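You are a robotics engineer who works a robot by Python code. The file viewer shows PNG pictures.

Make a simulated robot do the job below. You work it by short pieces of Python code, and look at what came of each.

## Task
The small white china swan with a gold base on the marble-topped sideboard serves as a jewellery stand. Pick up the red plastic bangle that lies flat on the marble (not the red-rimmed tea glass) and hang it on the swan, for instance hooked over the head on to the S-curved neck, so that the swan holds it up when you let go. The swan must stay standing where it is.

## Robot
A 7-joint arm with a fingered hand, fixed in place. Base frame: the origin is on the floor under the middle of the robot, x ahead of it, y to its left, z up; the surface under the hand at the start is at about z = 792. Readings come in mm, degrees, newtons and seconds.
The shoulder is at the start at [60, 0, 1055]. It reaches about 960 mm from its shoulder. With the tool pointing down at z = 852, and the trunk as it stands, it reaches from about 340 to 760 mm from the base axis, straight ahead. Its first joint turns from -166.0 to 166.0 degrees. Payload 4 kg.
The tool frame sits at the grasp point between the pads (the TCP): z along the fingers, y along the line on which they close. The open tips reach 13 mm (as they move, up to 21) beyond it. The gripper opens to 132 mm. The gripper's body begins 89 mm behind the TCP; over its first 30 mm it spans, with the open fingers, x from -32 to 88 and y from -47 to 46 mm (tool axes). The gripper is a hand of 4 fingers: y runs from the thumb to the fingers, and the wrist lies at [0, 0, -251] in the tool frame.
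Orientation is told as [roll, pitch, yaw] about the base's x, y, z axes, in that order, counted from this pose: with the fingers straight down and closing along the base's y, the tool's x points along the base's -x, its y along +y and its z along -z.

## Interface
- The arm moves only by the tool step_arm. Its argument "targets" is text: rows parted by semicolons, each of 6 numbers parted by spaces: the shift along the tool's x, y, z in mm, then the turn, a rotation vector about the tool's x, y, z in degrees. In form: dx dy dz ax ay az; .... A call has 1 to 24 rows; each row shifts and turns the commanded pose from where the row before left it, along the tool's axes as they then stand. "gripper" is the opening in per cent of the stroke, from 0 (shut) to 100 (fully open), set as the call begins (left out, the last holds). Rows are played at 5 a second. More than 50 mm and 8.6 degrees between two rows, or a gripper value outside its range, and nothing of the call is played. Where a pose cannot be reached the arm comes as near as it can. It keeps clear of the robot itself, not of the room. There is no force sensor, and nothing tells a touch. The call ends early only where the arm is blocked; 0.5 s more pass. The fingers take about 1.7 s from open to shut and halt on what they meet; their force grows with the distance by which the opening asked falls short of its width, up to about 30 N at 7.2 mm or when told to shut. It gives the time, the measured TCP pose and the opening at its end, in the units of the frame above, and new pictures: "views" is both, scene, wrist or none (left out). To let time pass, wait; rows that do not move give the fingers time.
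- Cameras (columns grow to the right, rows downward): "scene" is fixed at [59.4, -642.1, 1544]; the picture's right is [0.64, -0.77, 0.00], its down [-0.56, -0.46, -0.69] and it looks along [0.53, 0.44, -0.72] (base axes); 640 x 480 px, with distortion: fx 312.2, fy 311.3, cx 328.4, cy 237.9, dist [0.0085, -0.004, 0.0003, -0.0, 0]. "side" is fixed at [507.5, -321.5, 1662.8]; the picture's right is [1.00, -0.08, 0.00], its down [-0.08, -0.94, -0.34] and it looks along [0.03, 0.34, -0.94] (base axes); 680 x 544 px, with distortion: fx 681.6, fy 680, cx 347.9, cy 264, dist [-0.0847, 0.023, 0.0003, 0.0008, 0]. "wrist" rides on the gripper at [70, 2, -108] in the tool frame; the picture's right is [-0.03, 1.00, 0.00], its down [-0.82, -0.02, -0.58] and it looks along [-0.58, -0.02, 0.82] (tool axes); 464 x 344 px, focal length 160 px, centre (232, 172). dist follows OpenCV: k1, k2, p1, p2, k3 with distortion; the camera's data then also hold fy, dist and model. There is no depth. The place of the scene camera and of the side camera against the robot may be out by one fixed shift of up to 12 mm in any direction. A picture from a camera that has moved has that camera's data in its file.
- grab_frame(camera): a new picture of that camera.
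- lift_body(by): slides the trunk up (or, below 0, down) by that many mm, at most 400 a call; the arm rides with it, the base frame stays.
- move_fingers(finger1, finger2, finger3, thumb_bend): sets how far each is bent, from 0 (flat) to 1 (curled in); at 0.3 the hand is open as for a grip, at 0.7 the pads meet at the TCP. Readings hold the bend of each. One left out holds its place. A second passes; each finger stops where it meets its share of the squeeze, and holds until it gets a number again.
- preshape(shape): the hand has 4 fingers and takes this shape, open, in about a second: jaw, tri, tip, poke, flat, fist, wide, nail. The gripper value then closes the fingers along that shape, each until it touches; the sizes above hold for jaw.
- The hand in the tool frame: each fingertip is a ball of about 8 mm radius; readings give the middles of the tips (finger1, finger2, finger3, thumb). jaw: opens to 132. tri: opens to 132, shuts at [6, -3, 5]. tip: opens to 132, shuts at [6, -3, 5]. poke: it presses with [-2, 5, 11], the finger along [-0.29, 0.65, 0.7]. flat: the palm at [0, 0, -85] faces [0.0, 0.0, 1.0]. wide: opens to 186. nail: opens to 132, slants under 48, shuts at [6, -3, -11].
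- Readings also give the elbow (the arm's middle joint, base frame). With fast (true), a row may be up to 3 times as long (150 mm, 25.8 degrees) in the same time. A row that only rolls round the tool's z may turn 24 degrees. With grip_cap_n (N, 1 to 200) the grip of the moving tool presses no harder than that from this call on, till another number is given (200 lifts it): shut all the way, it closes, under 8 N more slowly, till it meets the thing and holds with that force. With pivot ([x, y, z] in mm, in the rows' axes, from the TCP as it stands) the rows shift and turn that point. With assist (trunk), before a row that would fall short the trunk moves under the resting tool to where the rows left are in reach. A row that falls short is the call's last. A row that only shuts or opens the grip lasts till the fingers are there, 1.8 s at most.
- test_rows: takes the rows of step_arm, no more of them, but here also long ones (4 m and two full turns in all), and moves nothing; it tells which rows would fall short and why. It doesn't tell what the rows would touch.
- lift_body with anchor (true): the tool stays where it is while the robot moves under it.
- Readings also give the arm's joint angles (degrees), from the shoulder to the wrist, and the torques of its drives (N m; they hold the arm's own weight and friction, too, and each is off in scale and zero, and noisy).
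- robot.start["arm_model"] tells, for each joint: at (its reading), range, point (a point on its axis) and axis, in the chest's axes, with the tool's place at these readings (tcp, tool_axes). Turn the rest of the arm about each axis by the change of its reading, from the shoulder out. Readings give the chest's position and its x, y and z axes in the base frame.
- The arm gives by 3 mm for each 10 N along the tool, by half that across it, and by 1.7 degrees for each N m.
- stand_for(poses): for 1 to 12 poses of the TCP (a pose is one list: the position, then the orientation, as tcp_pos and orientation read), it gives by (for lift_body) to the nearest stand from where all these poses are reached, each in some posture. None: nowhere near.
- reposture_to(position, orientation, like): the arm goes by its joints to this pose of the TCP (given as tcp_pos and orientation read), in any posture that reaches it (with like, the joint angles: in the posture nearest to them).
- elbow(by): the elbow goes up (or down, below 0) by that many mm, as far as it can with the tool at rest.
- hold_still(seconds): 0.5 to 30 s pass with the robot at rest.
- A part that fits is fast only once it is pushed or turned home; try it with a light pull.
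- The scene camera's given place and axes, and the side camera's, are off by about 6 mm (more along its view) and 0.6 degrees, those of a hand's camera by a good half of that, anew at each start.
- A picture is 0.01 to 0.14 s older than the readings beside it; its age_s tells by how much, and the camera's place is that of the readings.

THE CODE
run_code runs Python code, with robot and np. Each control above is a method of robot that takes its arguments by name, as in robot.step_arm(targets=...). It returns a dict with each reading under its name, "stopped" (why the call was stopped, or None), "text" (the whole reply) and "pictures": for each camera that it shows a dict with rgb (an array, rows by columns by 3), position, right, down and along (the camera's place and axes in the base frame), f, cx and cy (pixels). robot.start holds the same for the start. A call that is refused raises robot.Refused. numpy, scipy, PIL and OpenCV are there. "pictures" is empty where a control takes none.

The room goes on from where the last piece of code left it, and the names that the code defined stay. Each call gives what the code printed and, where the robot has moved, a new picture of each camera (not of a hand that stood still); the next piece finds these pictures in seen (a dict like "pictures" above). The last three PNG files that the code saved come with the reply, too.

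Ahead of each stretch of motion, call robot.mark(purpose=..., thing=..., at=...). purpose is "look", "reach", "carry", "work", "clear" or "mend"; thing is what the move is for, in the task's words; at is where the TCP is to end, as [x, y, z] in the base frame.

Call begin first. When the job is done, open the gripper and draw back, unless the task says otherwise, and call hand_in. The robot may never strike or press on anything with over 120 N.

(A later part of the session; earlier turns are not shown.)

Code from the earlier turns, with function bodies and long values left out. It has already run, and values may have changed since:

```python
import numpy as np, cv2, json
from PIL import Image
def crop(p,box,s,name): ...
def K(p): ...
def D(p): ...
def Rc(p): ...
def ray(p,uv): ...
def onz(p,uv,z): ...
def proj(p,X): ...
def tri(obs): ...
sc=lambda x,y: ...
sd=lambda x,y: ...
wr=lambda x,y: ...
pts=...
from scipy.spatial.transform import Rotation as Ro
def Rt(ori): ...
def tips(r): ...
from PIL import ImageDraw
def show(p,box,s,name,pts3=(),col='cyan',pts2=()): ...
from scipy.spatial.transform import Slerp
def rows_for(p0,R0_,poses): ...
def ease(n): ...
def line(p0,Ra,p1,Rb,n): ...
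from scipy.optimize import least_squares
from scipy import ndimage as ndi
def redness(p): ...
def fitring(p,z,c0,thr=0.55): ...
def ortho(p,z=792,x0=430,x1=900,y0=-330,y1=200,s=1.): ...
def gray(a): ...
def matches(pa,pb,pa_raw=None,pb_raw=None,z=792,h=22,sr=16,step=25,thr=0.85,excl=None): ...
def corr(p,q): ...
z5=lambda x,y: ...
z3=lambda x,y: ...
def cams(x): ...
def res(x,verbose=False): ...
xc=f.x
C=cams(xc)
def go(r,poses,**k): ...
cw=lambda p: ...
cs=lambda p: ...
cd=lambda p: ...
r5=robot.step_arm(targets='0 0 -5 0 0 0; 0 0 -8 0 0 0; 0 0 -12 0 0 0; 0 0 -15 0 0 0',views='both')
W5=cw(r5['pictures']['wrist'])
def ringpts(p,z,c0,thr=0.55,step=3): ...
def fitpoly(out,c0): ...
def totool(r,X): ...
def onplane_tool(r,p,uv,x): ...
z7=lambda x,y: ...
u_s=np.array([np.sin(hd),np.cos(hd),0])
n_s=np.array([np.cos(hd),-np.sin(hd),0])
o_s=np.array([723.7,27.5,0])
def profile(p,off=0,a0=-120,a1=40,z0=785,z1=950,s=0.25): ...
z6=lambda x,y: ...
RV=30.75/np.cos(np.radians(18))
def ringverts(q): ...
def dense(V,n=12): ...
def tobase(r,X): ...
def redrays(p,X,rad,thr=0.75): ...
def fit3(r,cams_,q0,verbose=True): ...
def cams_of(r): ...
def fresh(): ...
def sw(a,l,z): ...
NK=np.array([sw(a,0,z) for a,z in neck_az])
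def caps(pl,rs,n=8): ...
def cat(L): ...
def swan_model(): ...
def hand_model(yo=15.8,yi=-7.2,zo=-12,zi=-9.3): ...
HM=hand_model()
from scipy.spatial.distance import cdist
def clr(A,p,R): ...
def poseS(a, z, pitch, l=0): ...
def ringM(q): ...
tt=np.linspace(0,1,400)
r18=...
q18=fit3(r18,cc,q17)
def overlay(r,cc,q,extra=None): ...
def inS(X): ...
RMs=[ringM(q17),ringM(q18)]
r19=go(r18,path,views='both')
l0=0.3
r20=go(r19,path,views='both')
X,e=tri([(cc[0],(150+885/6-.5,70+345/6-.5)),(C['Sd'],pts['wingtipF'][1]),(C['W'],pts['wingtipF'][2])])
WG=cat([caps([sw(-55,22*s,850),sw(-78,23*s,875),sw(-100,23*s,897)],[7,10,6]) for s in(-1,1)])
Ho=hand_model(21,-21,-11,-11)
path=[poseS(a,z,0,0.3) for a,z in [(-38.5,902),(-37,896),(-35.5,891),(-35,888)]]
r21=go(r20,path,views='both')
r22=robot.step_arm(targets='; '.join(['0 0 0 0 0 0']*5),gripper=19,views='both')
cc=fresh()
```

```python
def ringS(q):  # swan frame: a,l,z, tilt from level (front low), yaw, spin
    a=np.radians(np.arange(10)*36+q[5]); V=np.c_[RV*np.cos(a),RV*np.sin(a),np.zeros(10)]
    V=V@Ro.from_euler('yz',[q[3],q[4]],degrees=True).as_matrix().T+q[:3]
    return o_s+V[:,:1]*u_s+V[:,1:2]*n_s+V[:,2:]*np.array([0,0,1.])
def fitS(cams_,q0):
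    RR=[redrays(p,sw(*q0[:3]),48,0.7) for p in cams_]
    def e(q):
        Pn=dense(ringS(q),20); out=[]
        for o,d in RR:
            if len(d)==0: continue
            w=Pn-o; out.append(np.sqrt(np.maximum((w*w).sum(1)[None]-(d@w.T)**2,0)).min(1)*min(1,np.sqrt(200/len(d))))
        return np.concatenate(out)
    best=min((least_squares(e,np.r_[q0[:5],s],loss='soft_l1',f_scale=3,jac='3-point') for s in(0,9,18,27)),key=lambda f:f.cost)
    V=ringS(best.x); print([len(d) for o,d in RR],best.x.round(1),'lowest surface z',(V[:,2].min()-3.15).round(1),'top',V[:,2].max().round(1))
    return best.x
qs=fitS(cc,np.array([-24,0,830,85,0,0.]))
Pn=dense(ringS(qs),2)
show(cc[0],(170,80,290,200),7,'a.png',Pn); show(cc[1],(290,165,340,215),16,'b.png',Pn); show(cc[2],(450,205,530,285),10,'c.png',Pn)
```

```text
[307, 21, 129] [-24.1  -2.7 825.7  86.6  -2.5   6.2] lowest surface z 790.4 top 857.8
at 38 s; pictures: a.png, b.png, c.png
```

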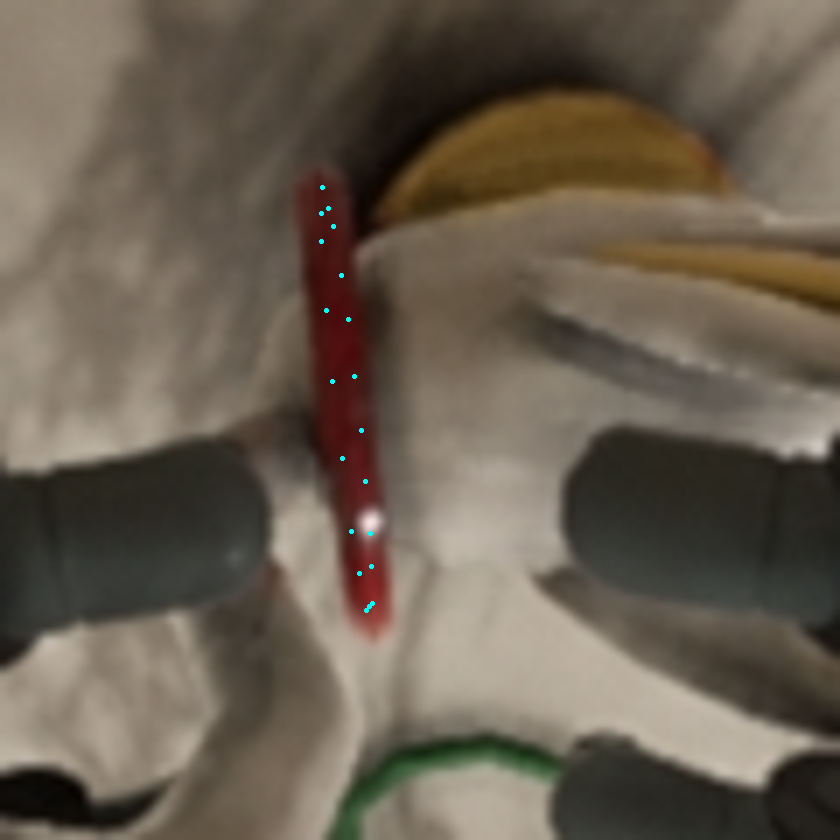

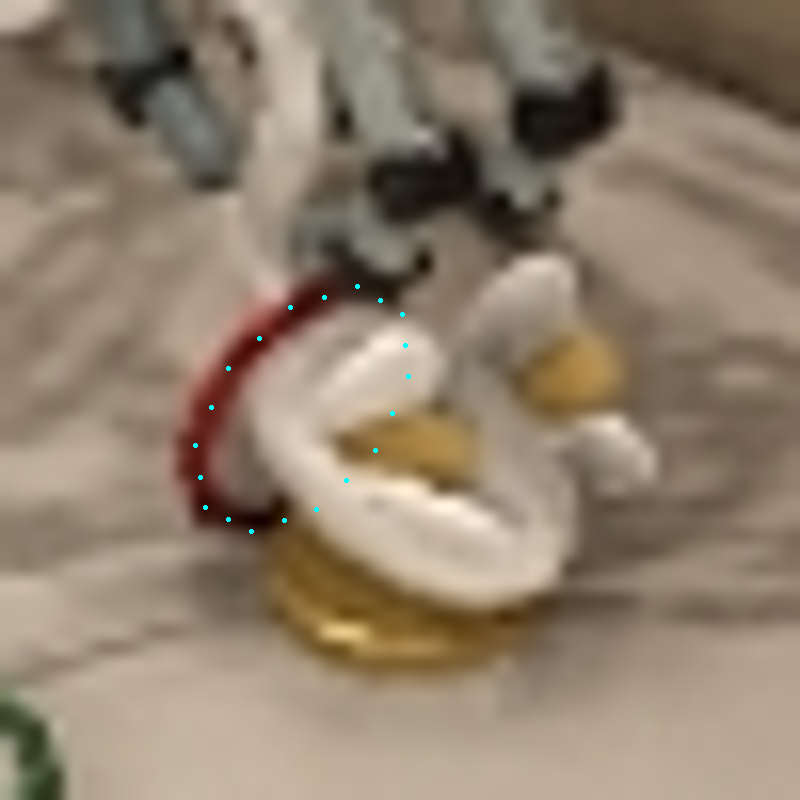

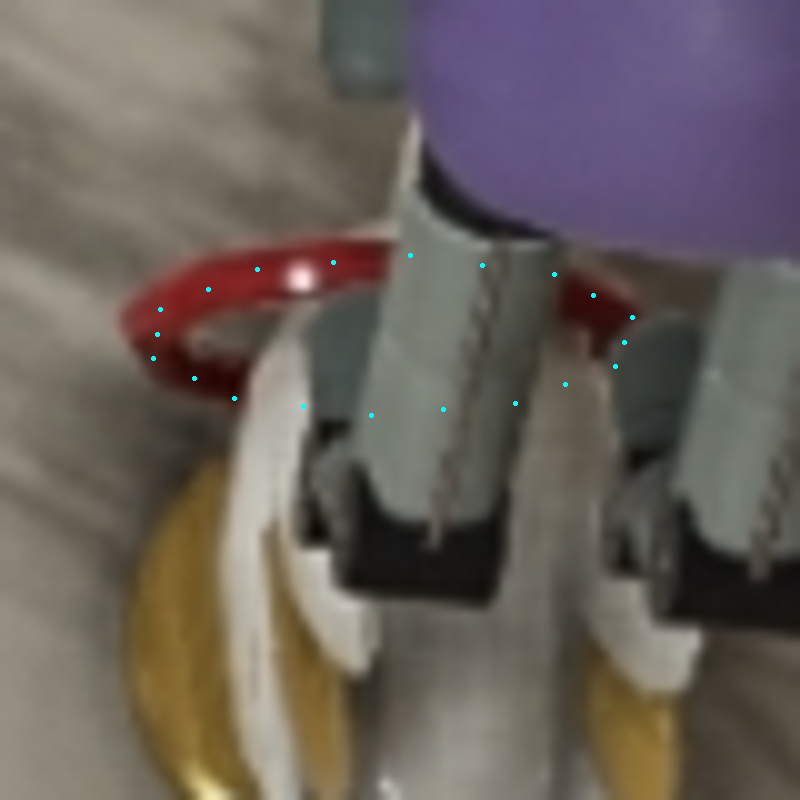

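```python
cc22=cc
robot.mark(purpose='clear',thing='red plastic bangle',at=[float(v) for v in poseS(-37,975,0)[0]])
path=[poseS(-37,z,0,0.4) for z in (893,902,914,928,943,957,968,975)]
print([round(clr(Ho,*p),1) for p in path])
r23=go(r22,path,views='both'); print(r23['text'],inS(r23['tcp_pos']))
cc=fresh(); qs=fitS(cc,qs)
show(cc[0],(170,60,300,170),8,'a.png'); show(cc[1],(290,155,340,215),16,'b.png'); show(cc[2],(450,205,530,310),9,'c.png')
```

```text
[np.float64(4.1), np.float64(4.2), np.float64(3.5), np.float64(5.4), np.float64(15.1), np.float64(27.1), np.float64(37.3), np.float64(43.9)]
t: 39.6
tcp_pos: [717.4, -8.3, 976.5]
orientation: [0.7, 0.0, 169.6]
grip_width: 25.6
shape: nail
bend: [0.68, 0.68, 0.68, 0.52]
fingertips: [[18.2, 20.1, -11.1], [-17.9, 21.0, -10.6], [-18.4, -20.7, -10.5], [18.3, -21.6, -9.7]]
joint angles: [-11.1, 58.5, -34.0, 43.0, 28.1, 84.3, 89.0]
joint torques: [-1.23, -24.03, -2.53, -6.92, -0.14, 0.13, 0.06]
elbow: [388.3, 41.6, 1224.4]
joints allow a turn about the tool's z of: [90.0, -280.0]
trunk travel left (down, up): [-500.0, 90.0]
chest position: [0.4, -0.1, 1059.9]
chest axes: [[1.0, -0.0002, -0.0004], [0.0002, 1.0, -0.0001], [0.0004, 0.0001, 1.0]] [-3.630e+01  3.000e-01  9.765e+02]
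[120, 27, 152] [-23.7  -2.4 822.1  88.4  -2.5  26.4] lowest surface z 787.1 top 854.0
at 40 s; pictures: scene, wrist, side, a.png, b.png, c.png
```

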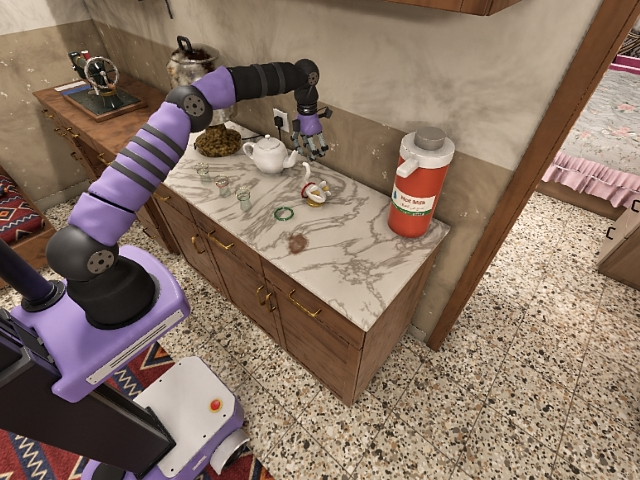

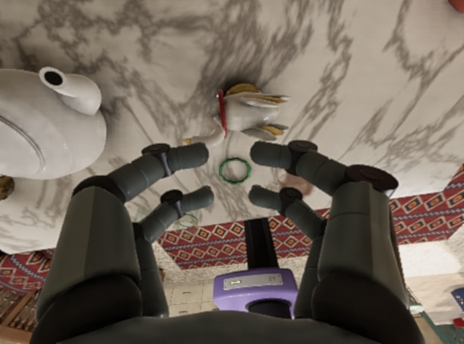

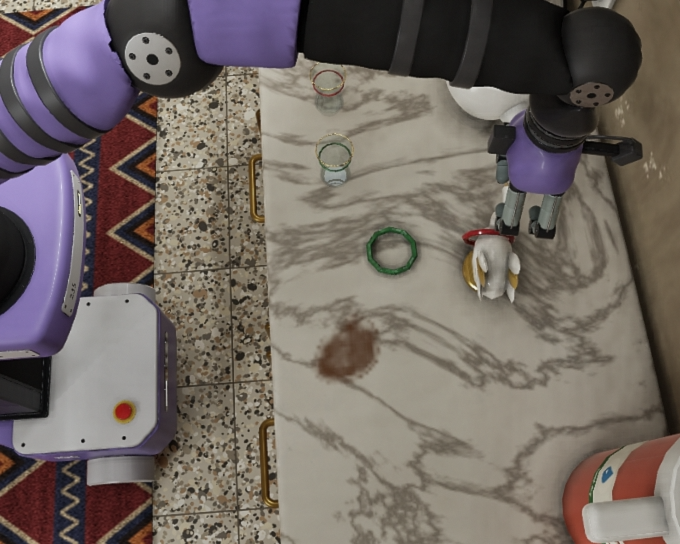

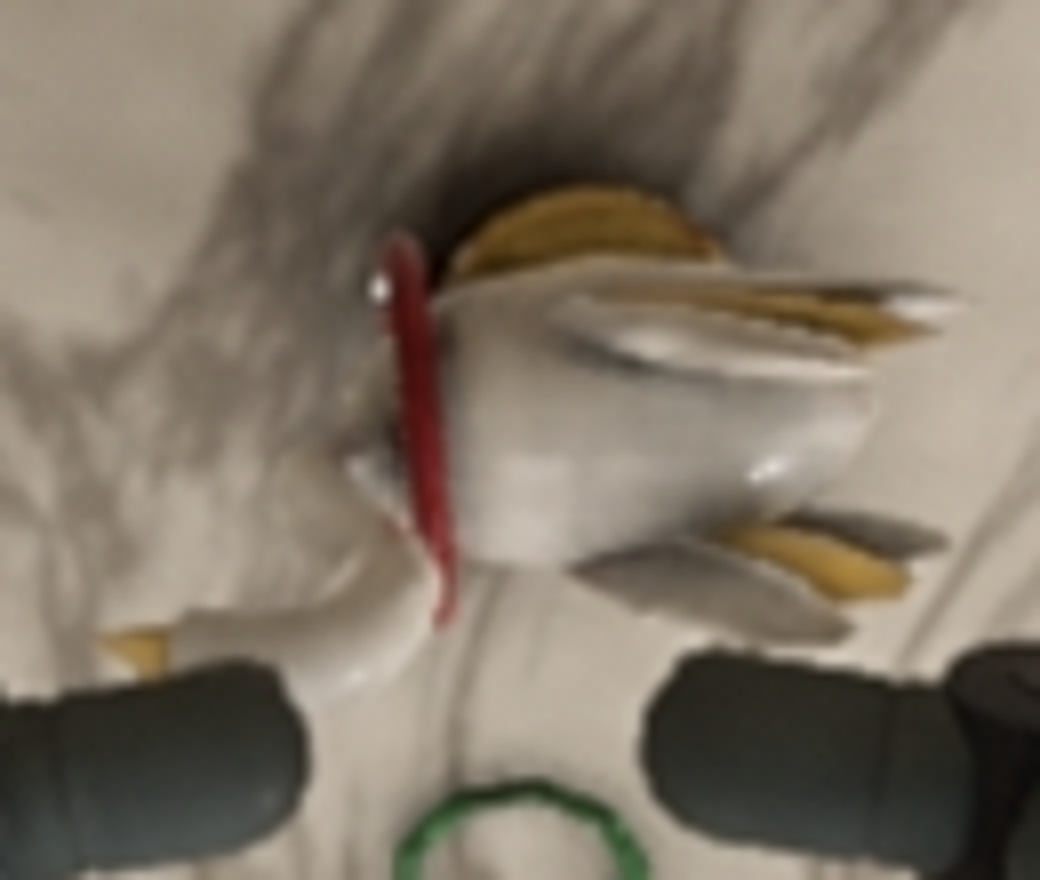

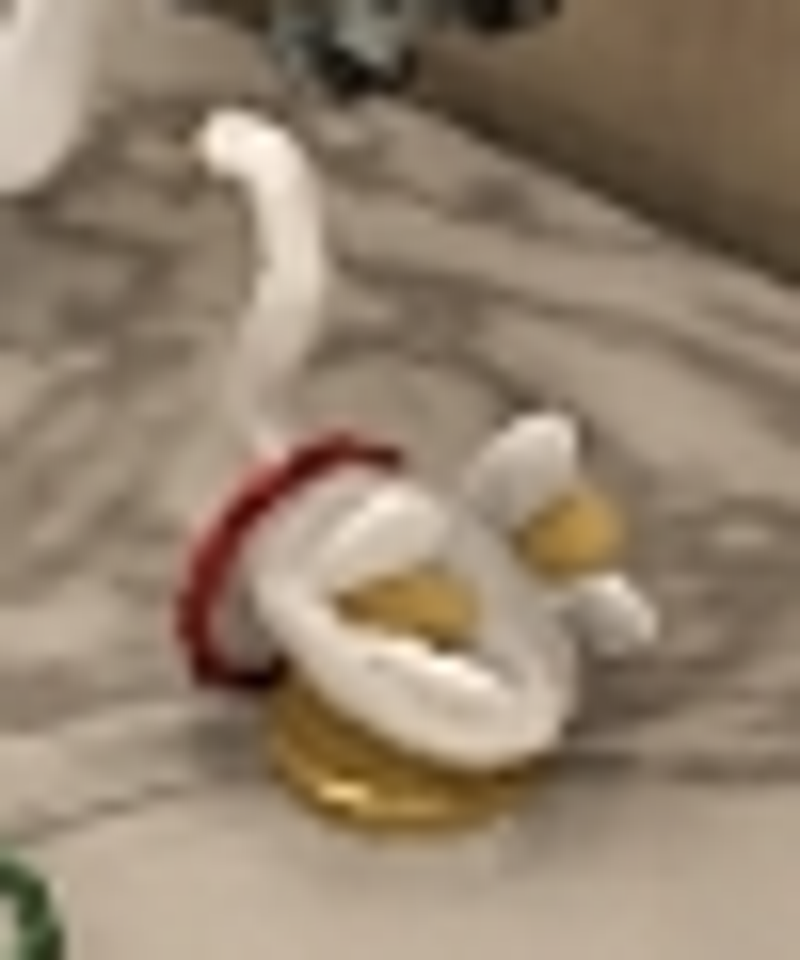

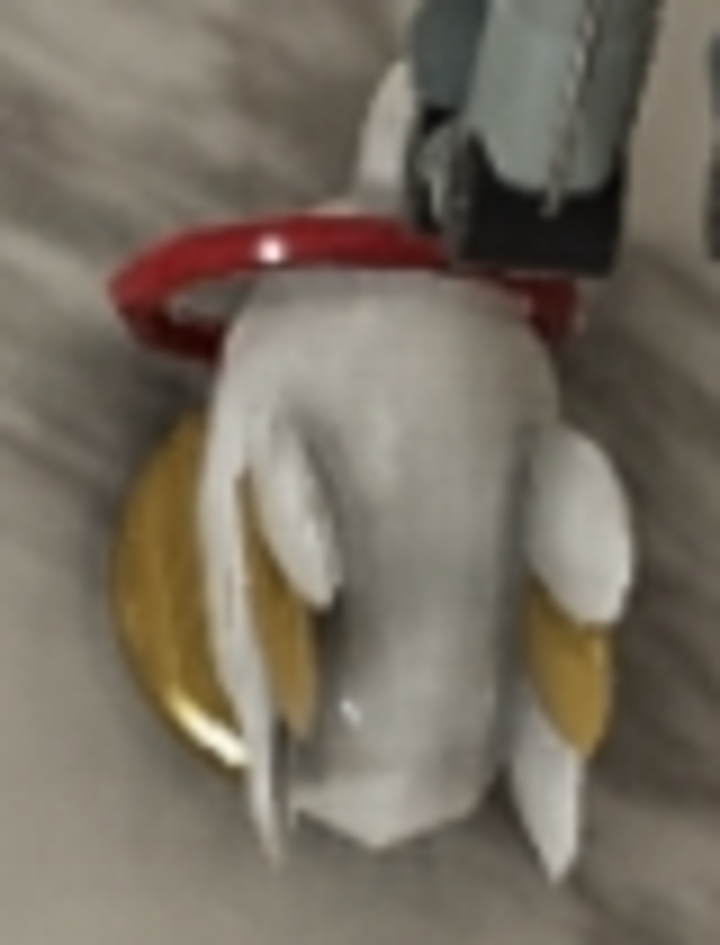

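```python
zt=792+xc[18]
def avg(cam,n=6):
    ps=[robot.grab_frame(camera=cam)['pictures'][cam] for _ in range(n)]
    p=dict(ps[0]); p['rgb']=np.mean([q['rgb'] for q in ps],0).round().astype(np.uint8); return p
Wa,Sa,Da=cw(avg('wrist')),cs(avg('scene')),cd(avg('side'))
def register(p,ref,it=3,near=None):
    for k in range(it):
        ms=matches(ref,p,z=zt,h=18,sr=8,step=12,thr=0.85)
        X=np.array([onz(ref,a,zt) for a,b in ms]);U=np.array([b for a,b in ms])
        ok=np.hypot(X[:,0]-712,X[:,1]+20)>85
        if near: ok&=np.hypot(X[:,0]-712,X[:,1]+20)<near
        X,U=X[ok],U[ok]
        f=least_squares(lambda q:np.r_[(proj(corr(p,q),X)-U).ravel()/0.2,q/np.array([2,2,2,.3,.3,.3])],np.zeros(6),loss='soft_l1',jac='3-point')
        p=corr(p,f.x)
    print(len(X),'median px',np.median(np.abs(proj(p,X)-U)).round(2),p['position'].round(1)); return p
print(Wa['position'],cc22[0]['position'])
Wr=register(Wa,C['Sd']); W22=register(cc22[0],C['Sd']); Sr=register(Sa,C['Sd'],near=250)
def edgepts(p,q,rad=3.15):
    Pn=dense(ringS(q),10); uv=proj(p,Pn); G=p['rgb'].astype(float); rd=redness(p); out=[]
    for i in range(len(Pn)):
        t=uv[(i+1)%len(uv)]-uv[i-1]; t/=np.linalg.norm(t); nn=np.array([-t[1],t[0]])
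        rp=rad*p['f']/((Pn[i]-p['position'])@p['along'])
        if ndi.map_coordinates(rd,[[uv[i,1]],[uv[i,0]]],order=1)[0]<0.5: continue
        for sg in(1,-1):
            s=np.arange(max(rp-1.6,0),rp+1.8,0.05); xy=uv[i]+sg*s[:,None]*nn
            g=ndi.map_coordinates(G[...,1],[xy[:,1],xy[:,0]],order=3); dg=np.gradient(g,s); j=dg.argmax()
            if 1<j<len(s)-2 and dg[j]>14: out.append(xy[j])
    return np.array(out)
def fitE(views_,q0,spins=(0,6,12,18,24,30),show_=True):
    res_=[]
    for sp in spins:
        q=np.r_[q0[:5],sp,[3.15]*len(views_)]
        for it in range(3):
            E=[edgepts(p,q[:6]) for p in views_]
            RR=[(p['position'],np.array([ray(p,u)[1] for u in e]),(sw(*q[:3])-p['position'])@p['along']/p['f']) for p,e in zip(views_,E)]
            def e(q):
                V=ringS(q[:6]);out=[]
                for k,(o,d,mm) in enumerate(RR):
                    A=V-o;Bv=np.roll(V,-1,0)-V
                    Ap=A[None]-(d@A.T)[...,None]*d[:,None];Bp=Bv[None]-(d@Bv.T)[...,None]*d[:,None]
                    t=np.clip(-(Ap*Bp).sum(2)/(Bp*Bp).sum(2),0,1)
                    out.append((np.linalg.norm(Ap+t[...,None]*Bp,axis=2).min(1)-q[6+k])/mm/0.25)
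                return np.r_[np.concatenate(out),(q[6:]-3.15)/0.3]
            f=least_squares(e,q,loss='cauchy',jac='3-point');q=f.x
        V=ringS(q[:6]);res_.append((f.cost/len(f.fun),q,E)); print(sp,round(f.cost/len(f.fun),3),[len(x) for x in E],q.round(2),'gap',(V[:,2].min()-3.15-zt).round(2))
    return min(res_,key=lambda t:t[0])
VS=[W22,Wr,Da,Sr]
_,qe,E=fitE(VS,np.array([-24,-2.5,825.5,87,-2.5,0]))
Pn=dense(ringS(qe),1)
show(W22,(190,90,260,180),10,'a.png',Pn,pts2=E[0]); show(Sr,(295,175,325,205),28,'b.png',Pn,pts2=E[3]); show(Da,(455,220,525,255),14,'c.png',Pn,pts2=E[2])
```

```text
[ 781.49314647  -21.45614709 1075.88156023] [783.19238679 -24.74510157 988.96659628]
260 median px 0.08 [ 781.4  -23.9 1075.9]
172 median px 0.11 [781.2 -25.4 988.2]
408 median px 0.04 [  58.8 -644.6 1538.5]
0 0.324 [143, 82, 89, 126] [-24.93  -3.13 827.25  83.92  -1.63  18.76   3.35   2.16   3.45   3.12] gap 0.44
6 0.364 [123, 89, 98, 126] [-25.29  -3.4  827.36  84.6   -1.71  18.38   3.4    2.85   3.45   3.11] gap 0.58
12 0.329 [138, 85, 89, 126] [-25.24  -3.41 827.31  84.54  -1.79  19.32   3.39   2.72   3.48   3.11] gap 0.37
18 0.367 [112, 102, 95, 125] [-25.48  -3.38 827.17  85.3   -1.55  19.82   3.22   3.37   3.49   3.13] gap 0.11
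24 0.361 [111, 102, 95, 125] [-25.49  -3.37 827.16  85.33  -1.55  19.79   3.22   3.38   3.48   3.13] gap 0.11
30 0.353 [121, 88, 95, 126] [-25.29  -3.39 827.33  84.61  -1.69  19.37   3.39   2.89   3.45   3.09] gap 0.38
at 40 s; pictures: a.png, b.png, c.png
```

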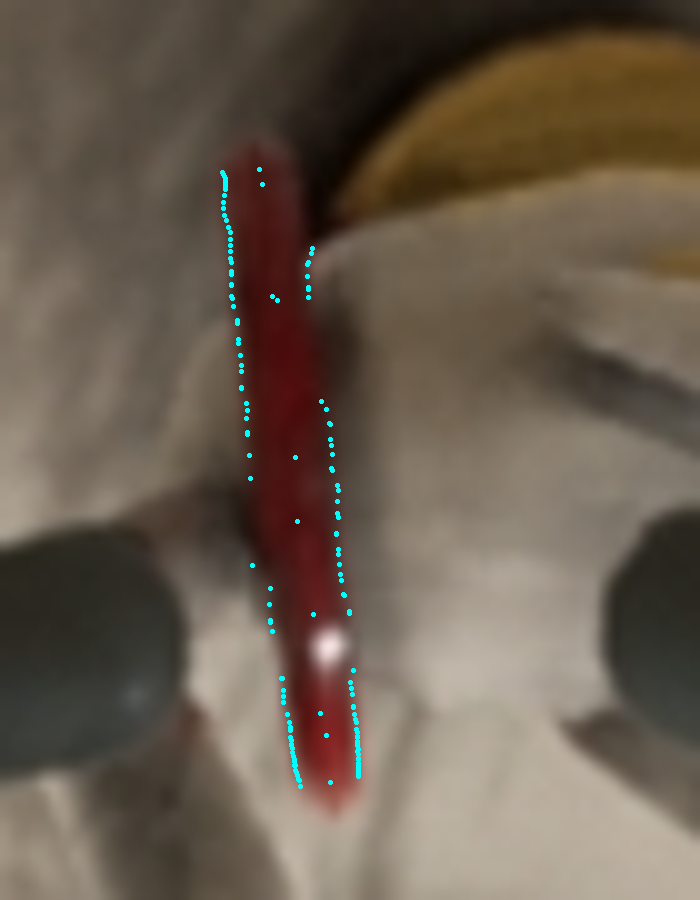

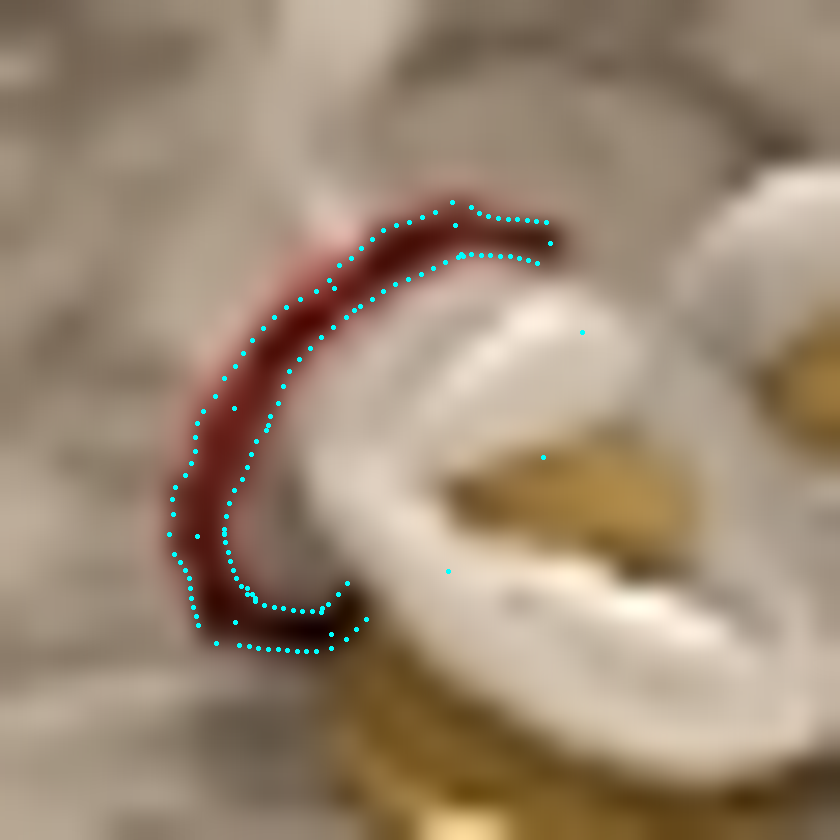

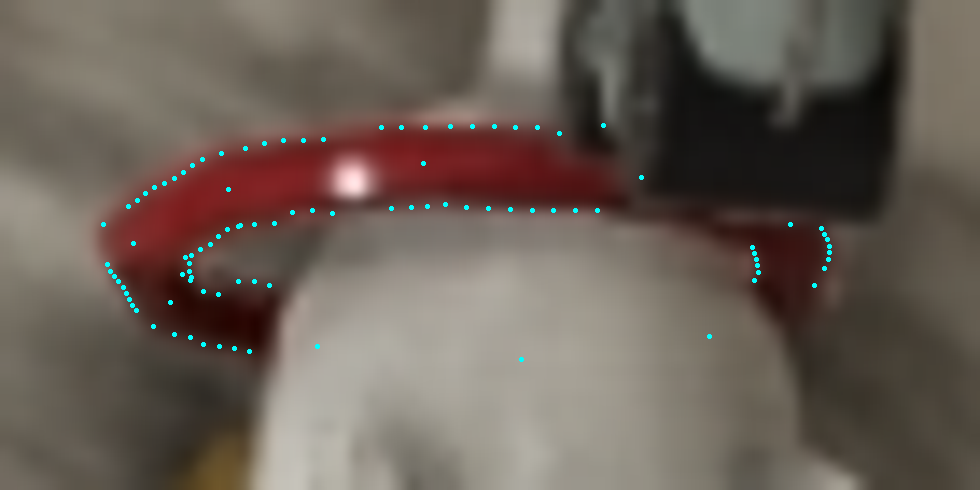

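```python
W18r=register(cw(r18['pictures']['wrist']),C['Sd']); W20r=register(cw(r20['pictures']['wrist']),C['Sd']); W19r=register(cw(r19['pictures']['wrist']),C['Sd']); W0r=register(C['W'],C['Sd'])
def gshow(p,box,s,name,X=(),g=0.75):
    im=Image.fromarray(p['rgb']).crop(box).point(lambda v:255*(v/255)**g); im=im.resize((im.width*s,im.height*s),Image.LANCZOS); d=ImageDraw.Draw(im)
    for u in range((box[0]+9)//10*10,box[2],10): d.line([((u+.5-box[0])*s,0),((u+.5-box[0])*s,8)],fill='blue'); d.text(((u+.5-box[0])*s+2,8),str(u),fill='blue')
    for v in range((box[1]+9)//10*10,box[3],10): d.line([(0,(v+.5-box[1])*s),(8,(v+.5-box[1])*s)],fill='blue'); d.text((10,(v+.5-box[1])*s-4),str(v),fill='blue')
    for Xs,col in X:
        for u,v in proj(p,Xs):
            x=(u+.5-box[0])*s;y=(v+.5-box[1])*s; d.ellipse([x-1.5,y-1.5,x+1.5,y+1.5],fill=col)
    if name: im.save(name)
    return im
gshow(W0r,(170,160,230,220),16,'a.png',g=1.2); gshow(W18r,(210,72,322,150),10,'b.png'); gshow(C['Sd'],(455,205,530,310),10,'c.png')
```

```text
199 median px 0.09 [ 7.8250e+02 -6.0000e-01  1.0652e+03]
186 median px 0.12 [ 779.6  -27.8 1006.9]
185 median px 0.11 [ 785.3   -5.8 1039.2]
424 median px 0.04 [ 441.6   60.2 1175. ]
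at 40 s; pictures: a.png, b.png, c.png
```

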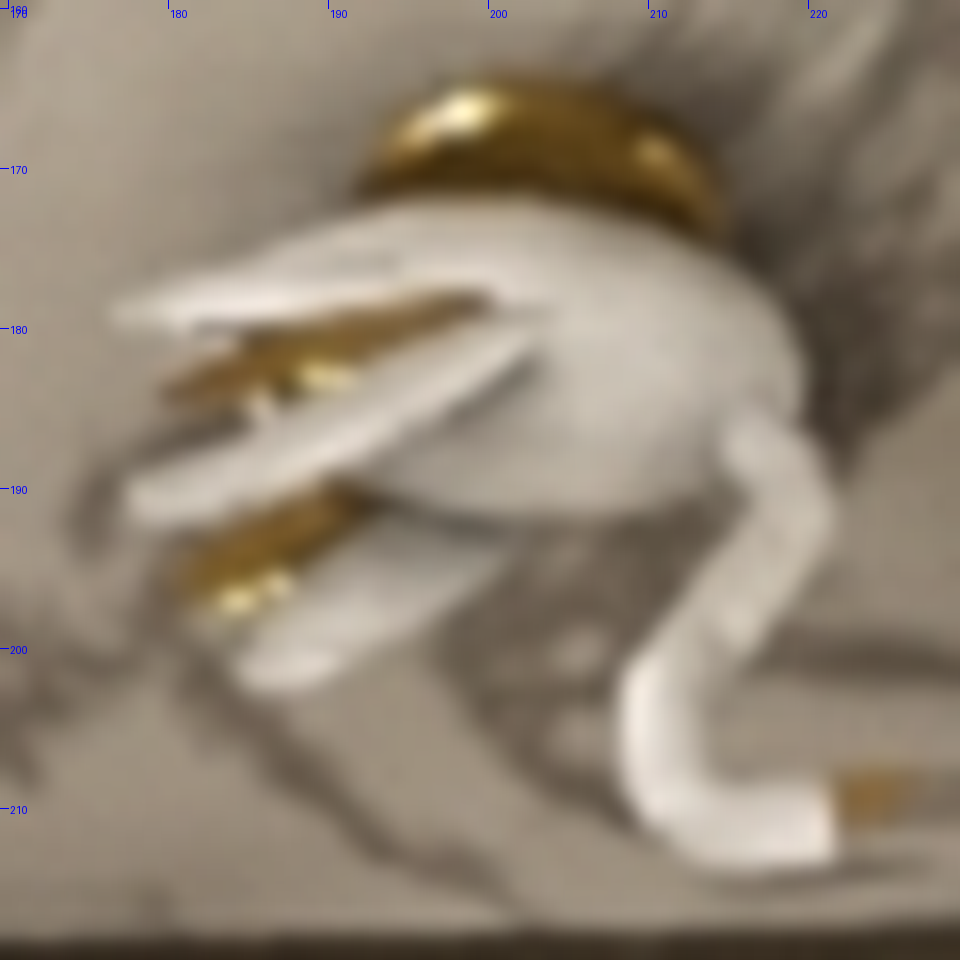

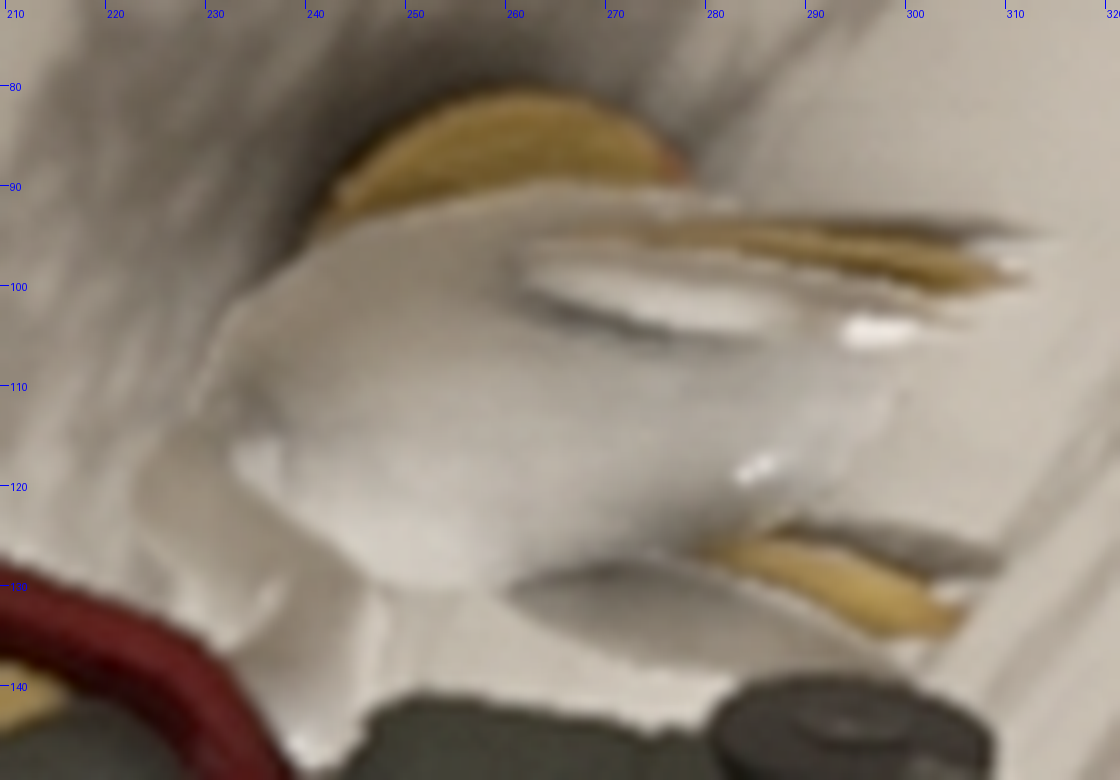

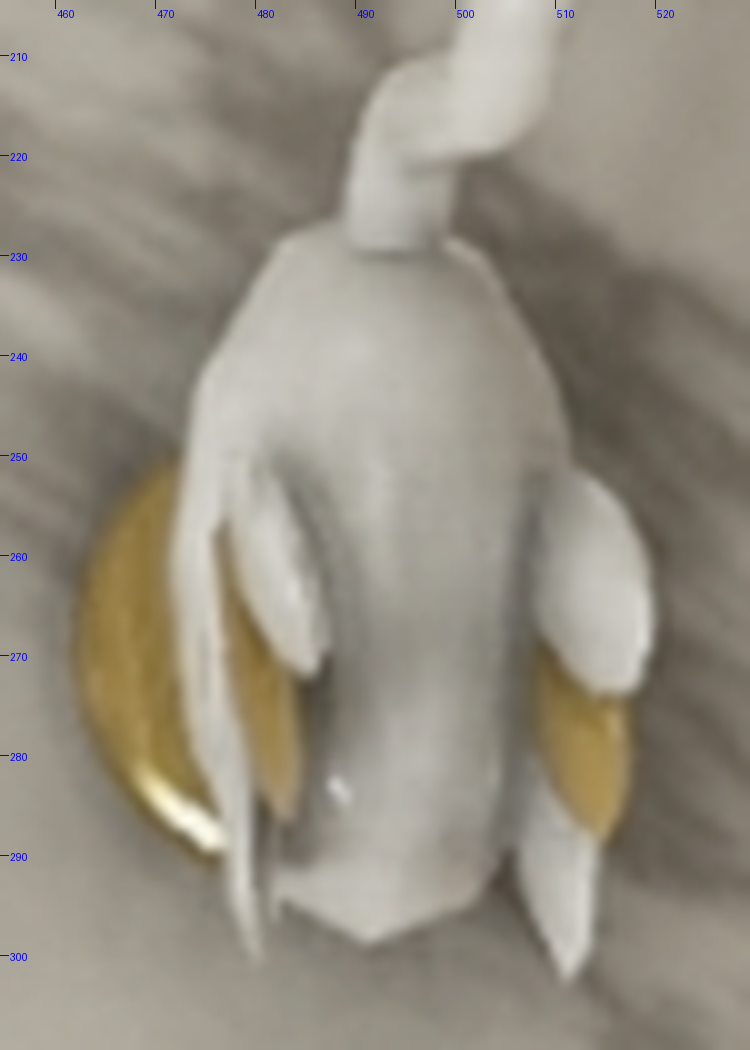

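```python
def zp(o,s,L): return [(o[0]+x/s-.5,o[1]+y/s-.5) for x,y in L]
Sm=np.array([u_s,n_s,[0,0,1.]])
def raysS(p,U):
    R_=[ray(p,u) for u in U]; return Sm@(R_[0][0]-o_s),np.array([Sm@r[1] for r in R_])
bod=[raysS(W0r,zp((170,160),16,[(420,198),(500,193),(580,203),(660,228),(730,268),(780,318),(805,385),(700,497),(620,515),(540,517),(460,510),(400,495)])),
 raysS(W18r,zp((210,72),10,[(195,390),(232,310),(290,262),(360,222),(450,198),(550,180),(385,580),(440,592),(500,588),(660,550),(740,525),(840,480),(890,410)])),
 raysS(C['Sd'],zp((455,205),10,[(282,242),(240,310),(200,378),(178,470),(170,560),(487,258),(522,320),(552,380),(572,450),(368,945),(470,905),(283,900)]))]
def ell(q): return Ro.from_euler('yz',[q[6],q[7]],degrees=True).as_matrix()
def eb(q):
    out=[]
    for o,d in bod:
        R=ell(q);oo=(o-q[:3])@R/q[3:6];dd=d@R/q[3:6];dd/=np.linalg.norm(dd,axis=1)[:,None]
        out.append((np.linalg.norm(np.cross(dd,oo),axis=1)-1)*25)
    return np.concatenate(out)
fb=least_squares(eb,[-60,0,833,50,23,24,0,0],loss='soft_l1'); qb=fb.x; print(qb.round(1),fb.fun.round(1))
bas=[raysS(C['Sd'],zp((455,205),10,[(175,460),(100,540),(72,650),(90,750),(150,835),(215,870)])),raysS(W18r,zp((210,72),10,[(310,230),(350,170),(430,110),(520,88),(600,100),(690,175)])),raysS(W0r,zp((170,160),16,[(355,190),(400,115),(470,75),(540,70),(640,110),(700,170),(728,230)]))]
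def e2(q):
    return np.concatenate([np.hypot(*((o+d*((q[3]-o[2])/d[:,2])[:,None])[:,:2]-q[:2]).T)-q[2] for o,d in bas])
f2=least_squares(e2,[-60,0,30,795]); print('base',f2.x.round(1),f2.fun.round(1))
for nm,ob in {'near root':[(W0r,zp((170,160),16,[(545,335)])[0]),(W18r,zp((210,72),10,[(503,597)])[0]),(C['Sd'],zp((455,205),10,[(255,455)])[0])],
 'near tip':[(W0r,zp((170,160),16,[(125,505)])[0]),(C['Sd'],zp((455,205),10,[(308,650)])[0]),(W22,(130+868/5-.5,70+570/5-.5))],
 'far root':[(W0r,zp((170,160),16,[(520,535)])[0]),(W18r,zp((210,72),10,[(520,268)])[0]),(W22,(130+580/5-.5,70+252/5-.5))],
 'far tip':[(W0r,zp((170,160),16,[(245,685)])[0]),(W18r,zp((210,72),10,[(975,325)])[0]),(W22,(130+918/5-.5,70+337/5-.5))]}.items():
    X,e=tri(ob); print(nm,inS(X),e)
for a in range(-20,-80,-5):
    zz=np.arange(870,830,-0.05); Pq=np.c_[np.full(len(zz),a),np.full(len(zz),qb[1]),zz]; ins=np.linalg.norm((Pq-qb[:3])@ell(qb)/qb[3:6],axis=1)<1
    print(a,zz[ins][0].round(1),end='; ')
```

```text
[-59.1   1.9 831.2  49.9  26.3  29.1  -4.6  -3.1] [-0.3  0.2  0.3  0.2 -0.1 -0.2  0.2  0.3  0.1 -0.3 -0.1 -0.1 -0.6  0.
 -0.   0.3 -0.3 -0.1  0.   0.7  0.  -1.5 -0.7  1.1  0.6  0.1 -0.8  0.1
  0.1  0.2  0.3 -0.3  0.1  0.2 -0.1 -0.1 -0.3]
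base [-59.6   1.5  34.4 796.1] [ 0.5 -0.1 -0.4  0.1  0.4 -0.8  0.5  0.3  0.  -0.2  0.  -0.  -0.3 -0.2
  1.   1.  -0.7 -1.2 -0.1]
near root [-52.7 -19.2 852. ] [1.0, 1.0, 1.4]
near tip [-98.6 -16.5 895.2] [7.8, 3.4, 5.7]
far root [-52.2  22.8 853.2] [1.5, 0.7, 1.2]
far tip [-91.1  23.6 893.2] [0.7, 0.7, 0.3]
-20 851.3; -25 854.2; -30 856.4; -35 858.0; -40 859.1; -45 859.9; -50 860.3; -55 860.4; -60 860.3; -65 859.8; -70 859.0; -75 857.9;
at 40 s; pictures: none, as the robot has not moved
```

```python
z5b=lambda x,y:(120+x/5-.5,80+y/5-.5)
print('jaw DIP at 26',onplane_tool(r5,W5,z5b(872,250),27),onplane_tool(r5,W5,z5b(270,280),27),onplane_tool(r5,W5,z5b(815,485),-9),'PIP',onplane_tool(r5,W5,z5b(1110,392),29))
for u in zp((455,205),10,[(170,560),(182,700),(215,830),(255,965)]):
    print([inS(onz(C['Sd'],u,z)) for z in(830,840,850)])
print('low tip',[inS(tri(ob)[0]) for ob in([(W0r,zp((170,160),16,[(108,313)])[0]),(C['Sd'],zp((455,205),10,[(255,965)])[0])],[(W18r,zp((210,72),10,[(1060,235)])[0]),(C['Sd'],zp((455,205),10,[(568,980)])[0])])])
# dense surface model of the swan, in the swan frame
th,ph=np.meshgrid(np.linspace(0,np.pi,90),np.linspace(0,2*np.pi,150))
BODY=(np.c_[np.cos(th).ravel(),(np.sin(th)*np.cos(ph)).ravel(),(np.sin(th)*np.sin(ph)).ravel()]*qb[3:6])@ell(qb).T+qb[:3]
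ang=np.linspace(0,2*np.pi,200)
BASE=np.vstack([np.c_[-59.6+r*np.cos(ang),1.5+r*np.sin(ang),np.full(200,z)] for r,z in[(34.4,793),(34.4,795),(34.4,797),(33,799),(31.5,801),(30,803),(28.5,805),(27,807)]])
toB=lambda X:o_s+np.array(X)@Sm
from scipy.spatial import cKDTree
TB=cKDTree(toB(np.vstack([BODY,BASE])))
WG=cat([caps([toB(p) for p in pl],rs,12) for l1,l2 in((-19.5,-18.5),(22.8,23.6)) for pl,rs in(
   ([(-53,l1,852),(-60,l1,860),(-73,l1,873),(-91,l2,893)],[2,5,6,3]),([(-52,l1*1.05,838),(-80,l1*1.05,846),(-112,l2*1.05,855)],[3,5,3]),([(-58,l1*1.05,848),(-80,l1*1.05,860),(-102,l2*1.05,874)],[3,5,3]))])
NKm=caps(list(NK),[6,6,6,6,6,6,5.7,2],10)
def clr2(Pw,rad):
    return np.array([(TB.query(Pw)[0]-rad).min(),(cdist(Pw,WG[0])-rad[:,None]-WG[1]).min(),(cdist(Pw,NKm[0])-rad[:,None]-NKm[1]).min(),(Pw[:,2]-rad-zt).min()])
q_now=np.array([-25.3,-3.4,827.3,84.7,-1.7,19.])
rr=np.full(120,3.15)
print('now',clr2(dense(ringS(q_now)),rr).round(1))
for l in(1,-1,-2,-3,-4):
  best=[]
  for tilt in np.arange(55,80,2.):
    for top in(-44,-46,-48,-50):
      for ztop in np.arange(863,868,.5):
        q=np.array([top+30.75*np.cos(np.radians(tilt)),l,ztop-30.75*np.sin(np.radians(tilt)),tilt,-3,18]); c=clr2(dense(ringS(q)),rr)
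        best.append((c[:3].min(),top,ztop,tilt,c))
  for top in(-44,-46,-48,-50):
    b=max([x for x in best if x[1]==top],key=lambda x:x[0]); print(l,b[1:4],b[4].round(1))
```

```text
jaw DIP at 26 [27.  42.7  5.6] [ 27.  -38.5   0. ] [-9.  39.2  0.1] PIP [ 29.   50.9 -36.6]
[array([-59.7, -24.8, 830. ]), array([-63.6, -26.3, 840. ]), array([-67.6, -27.8, 850. ])]
[array([-79.1, -22.5, 830. ]), array([-82.7, -24. , 840. ]), array([-86.4, -25.6, 850. ])]
[array([-96.5, -17.6, 830. ]), array([-99.9, -19.2, 840. ]), array([-103.4,  -20.8,  850. ])]
[array([-114.2,  -11.8,  830. ]), array([-117.5,  -13.4,  840. ]), array([-120.7,  -15.1,  850. ])]
low tip [array([-121.3,  -15.1,  853. ]), array([-118.7,   23.8,  850.1])]
now [-1.2 19.7  7.4  0.4]
1 (-44, np.float64(867.0), np.float64(55.0)) [ 3.8  9.7 20.7 20.5]
1 (-46, np.float64(866.0), np.float64(55.0)) [ 2.8  7.5 21.4 19.5]
1 (-48, np.float64(865.5), np.float64(55.0)) [ 1.8  5.5 21.8 19. ]
1 (-50, np.float64(864.5), np.float64(55.0)) [ 1.   3.2 22.7 18. ]
-1 (-44, np.float64(867.0), np.float64(55.0)) [ 3.9  9.6 20.5 20.5]
-1 (-46, np.float64(866.0), np.float64(55.0)) [ 2.8  7.3 21.2 19.5]
-1 (-48, np.float64(865.5), np.float64(55.0)) [ 1.9  5.3 21.6 19. ]
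-1 (-50, np.float64(864.5), np.float64(55.0)) [ 1.   3.1 22.6 18. ]
-2 (-44, np.float64(867.0), np.float64(55.0)) [ 3.9  9.5 19.9 20.5]
-2 (-46, np.float64(866.0), np.float64(55.0)) [ 2.8  7.3 20.7 19.5]
-2 (-48, np.float64(865.5), np.float64(55.0)) [ 1.9  5.2 21.1 19. ]
-2 (-50, np.float64(864.5), np.float64(55.0)) [ 1.   3.  22.1 18. ]
-3 (-44, np.float64(867.0), np.float64(55.0)) [ 3.5  9.4 19.4 20.5]
-3 (-46, np.float64(866.0), np.float64(55.0)) [ 2.6  7.2 20.2 19.5]
-3 (-48, np.float64(865.5), np.float64(55.0)) [ 1.5  5.2 20.6 19. ]
-3 (-50, np.float64(864.5), np.float64(55.0)) [ 0.7  2.9 21.6 18. ]
-4 (-44, np.float64(867.0), np.float64(55.0)) [ 3.   9.3 18.9 20.5]
-4 (-46, np.float64(866.0), np.float64(55.0)) [ 2.1  7.1 19.6 19.5]
-4 (-48, np.float64(865.5), np.float64(55.0)) [ 1.   5.1 20.1 19. ]
-4 (-50, np.float64(864.5), np.float64(55.0)) [ 0.2  2.8 21.2 18. ]
at 40 s; pictures: none, as the robot has not moved
```

```python
def ringT(q): return toB(q[:3]), Sm.T@Ro.from_euler('yz',[q[3],q[4]],degrees=True).as_matrix()@np.diag([1,-1,1])  # right-handed frame on the ring
print(np.linalg.det(ringT(q_now)[1]))
V=ringS(q_now); iv=np.argmin((V-o_s)@n_s); vert=V[iv]; print('vertex',inS(vert))
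def hand2(y):
    L=[]
    for x in(-17.8,17.8):
        for s in(-1,1):
            L.append(caps([(x,s*y,-10.5),(x,s*(y+22),-19),(x,s*(46+y*.3),-53),(x,s*35,-100)],[7.8,8.5,9.5,10]))
            L.append((np.array([[x+dx,s*(y-3),-1.5] for dx in(-4,0,4)]),np.full(3,1.)))
    box=np.array([[x,y_,z] for x in(-25,0,25) for y_ in(-37,0,37) for z in(-100,-130)]+[[x,0,z] for x in(40,55,75) for z in(-108,-125)])
    L.append((box,np.full(len(box),14.)))
    return cat(L)
Hc,Hop=hand2(10.5),hand2(21)
def graspT(g,dz=-1.5,dl=0):
    c,Rr=ringT(q_now); nrm=Rr[:,2]*np.sign(Rr[:,2]@u_s); y=-nrm
    down=np.array([0,0,-1.]);down-=y*(down@y);down/=np.linalg.norm(down); lat=n_s-y*(n_s@y)-down*(n_s@down);lat/=np.linalg.norm(lat)
    z=down*np.cos(np.radians(g))+lat*np.sin(np.radians(g)); R=np.c_[np.cross(y,z),y,z]
    return vert+lat*(0.5+dl)-down*dz-R@np.array([17.8,0,-10.5]),R
def qtop(top,ztop,tilt,l,yaw=-2.5): return np.array([top+30.75*np.cos(np.radians(tilt)),l,ztop-30.75*np.sin(np.radians(tilt)),tilt,yaw,19.])
def follow(G,q,q0=None):
    c0,Ra=ringT(q_now if q0 is None else q0);c1,Rb=ringT(q);M_=Rb@Ra.T; return c1+M_@(G[0]-c0),M_@G[1]
seq=[qtop(-28.5,861,81,-3.2,-1.8),qtop(-31,863,76,-3),qtop(-35,865,71,-2.8),qtop(-40,866,66.5,-2.6),qtop(-45,866,63,-2.5),qtop(-48.5,865.3,61,-2.5)]
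for q in seq: print('ring',clr2(dense(ringS(q)),rr).round(1))
for tilt in(61,64,67,70,73): print(tilt,clr2(dense(ringS(qtop(-48.5,863.6,tilt,0))),rr).round(1),clr2(dense(ringS(qtop(-48.5,863.6,tilt,0)))[dense(ringS(qtop(-48.5,863.6,tilt,0)))[:,2]<835],rr[:1]).round(1) if 0 else (TB.query(dense(ringS(qtop(-48.5,863.6,tilt,0)))[dense(ringS(qtop(-48.5,863.6,tilt,0)))[:,2]<835])[0].min()-3.15).round(1))
hc=lambda H,T_:clr2(T_[0]+H[0]@T_[1].T,H[1]).round(1)
for g in(15,20,25,30):
    G=graspT(g); F=follow(G,seq[-1])
    print(g,'grasp open',hc(Hop,G),'final shut',hc(Hc,F),'final open',hc(hand2(16),F))
```

```text
1.0000000000000004
vertex [-26.2 -35.7 826.7]
ring [ 1.3 19.9  8.5  4. ]
ring [ 2.4 18.1 11.4  7.1]
ring [ 3.2 15.4 15.7 10.6]
ring [ 3.1 11.7 20.1 13.3]
ring [ 1.5  7.5 23.8 14.9]
ring [ 0.4  4.2 24.5 15.3]
61 [ 0.3  3.6 27.1 13.6] 1.9
64 [ 0.3  3.2 28.6 12.1] 1.6
67 [ 0.3  2.8 28.6 10.7] 1.3
70 [ 0.3  2.4 28.6  9.5] 0.4
73 [-2.4  2.  28.6  8.5] -2.4
15 grasp open [ 3.1  5.6 -2.4 10.8] final shut [ 2.   4.9 22.2 18.5] final open [ 1.8  5.7 21.7 15.8]
20 grasp open [3.3 7.2 3.7 7.7] final shut [ 2.2  5.1 22.3 15.7] final open [ 1.8  5.8 21.7 13.1]
25 grasp open [ 3.5  8.6 11.4  4.8] final shut [ 2.3  5.3 22.5 13. ] final open [ 1.8  5.8 21.7 10.3]
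30 grasp open [ 3.5  9.1 19.8  2.2] final shut [ 2.4  5.5 22.6 10.3] final open [ 1.8  5.8 21.7  7.6]
at 40 s; pictures: none, as the robot has not moved
```

```python
G=graspT(24,dz=0.5)
pre=(G[0]-22*G[1][:,2]-2*n_s,G[1])
def bez(p0,Ra,c1,c2,p1,Rb,n):
    B=np.array([p0,c1,c2,p1]);cur=((1-tt)**3)[:,None]*B[0]+(3*tt*(1-tt)**2)[:,None]*B[1]+(3*tt*tt*(1-tt))[:,None]*B[2]+(tt**3)[:,None]*B[3]
    L=np.r_[0,np.cumsum(np.linalg.norm(np.diff(cur,axis=0),axis=1))];L/=L[-1]
    t=np.arange(1,n+1)/n;s=0.7*(t*t*(3-2*t))+0.3*t; sl=Slerp([0,1],Ro.from_matrix([Ra,Rb]))
    return [(np.array([np.interp(v,L,cur[:,k]) for k in range(3)]),sl(min(v,1)).as_matrix()) for v in s]
p0=np.array(r23['tcp_pos']);Ra=Rt(r23['orientation'])
path=bez(p0,Ra,p0-55*n_s+[0,0,-15],pre[0]-55*G[1][:,2],pre[0],pre[1],12)
for p in path: print(inS(p[0]),hc(Hop,p))
rows=rows_for(p0,Ra,path)
tr=robot.test_rows(targets=rows_for(p0,Ra,path+[G]+[follow(G,q) for q in seq])); print(tr['text'])
if 'every row is in reach' in tr['text'] and min(hc(Hop,p).min() for p in path)>7:
    robot.mark(purpose='mend',thing='red plastic bangle',at=[float(v) for v in G[0]])
    r24=robot.step_arm(targets=rows,views='both'); print(r24['text'],inS(r24['tcp_pos']),inS(pre[0]))
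    cc=fresh(); Pn=dense(ringS(q_now),2)
    gshow(cc[0],(140,70,330,240),6,'a.png',[(Pn,'yellow'),(tips(r24),'cyan'),(NK,'blue')]); gshow(cc[1],(270,145,340,220),12,'b.png',[(Pn,'yellow'),(tips(r24),'cyan')]); gshow(cc[2],(400,170,540,320),6,'c.png',[(Pn,'yellow'),(tips(r24),'cyan')])
```

```text
[-36.3  -6.1 974.4] [114.9  86.6  38.7 181.4]
[-36.2 -16.1 969.7] [110.4  82.6  33.9 176.3]
[-35.9 -27.9 961.3] [103.2  76.   27.4 167.1]
[-35.4 -39.7 949.1] [ 93.1  65.   22.1 153.8]
[-34.7 -50.1 933.6] [ 81.1  52.6  23.1 137.1]
[-33.7 -58.2 915.8] [ 68.   40.7  29.4 118.1]
[-32.5 -63.4 897. ] [54.9 31.3 36.9 98.1]
[-31.3 -65.9 878.5] [42.6 25.8 38.9 78.4]
[-30.  -65.7 861.6] [32.  21.  39.1 60.4]
[-28.8 -63.6 847.4] [23.4 18.8 37.3 45.3]
[-27.8 -60.6 836.8] [17.4 16.9 33.3 34.1]
[-27.2 -58.1 830.5] [13.8 14.9 29.4 27.4]
every row is in reach
fingertips at the last pose, as now bent (base frame): [[680.0, -17.0, 827.0], [649.0, -6.0, 814.0], [654.0, 31.0, 835.0], [686.0, 19.0, 847.0]]
t: 42.4
tcp_pos: [661.0, 14.5, 828.9]
orientation: [-6.0, 23.9, 168.9]
grip_width: 25.6
shape: nail
bend: [0.68, 0.68, 0.68, 0.52]
fingertips: [[18.2, 20.1, -11.1], [-17.9, 21.0, -10.6], [-18.4, -20.7, -10.5], [18.3, -21.6, -9.7]]
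joint angles: [-11.7, 43.4, -14.6, 102.7, 45.9, 14.0, 60.2]
joint torques: [-0.65, -20.61, -1.24, -5.26, -0.09, -0.38, -0.06]
elbow: [335.2, 48.7, 1301.3]
joints allow a turn about the tool's z of: [130.0, -330.0]
trunk travel left (down, up): [-500.0, 90.0]
chest position: [0.1, -0.1, 1060.0]
chest axes: [[1.0, -0.0002, -0.0001], [0.0002, 1.0, -0.0001], [0.0001, 0.0001, 1.0]] [-24.2 -59.3 828.9] [-27.2 -58.1 830.5]
at 42 s; pictures: scene, wrist, side, a.png, b.png, c.png
```

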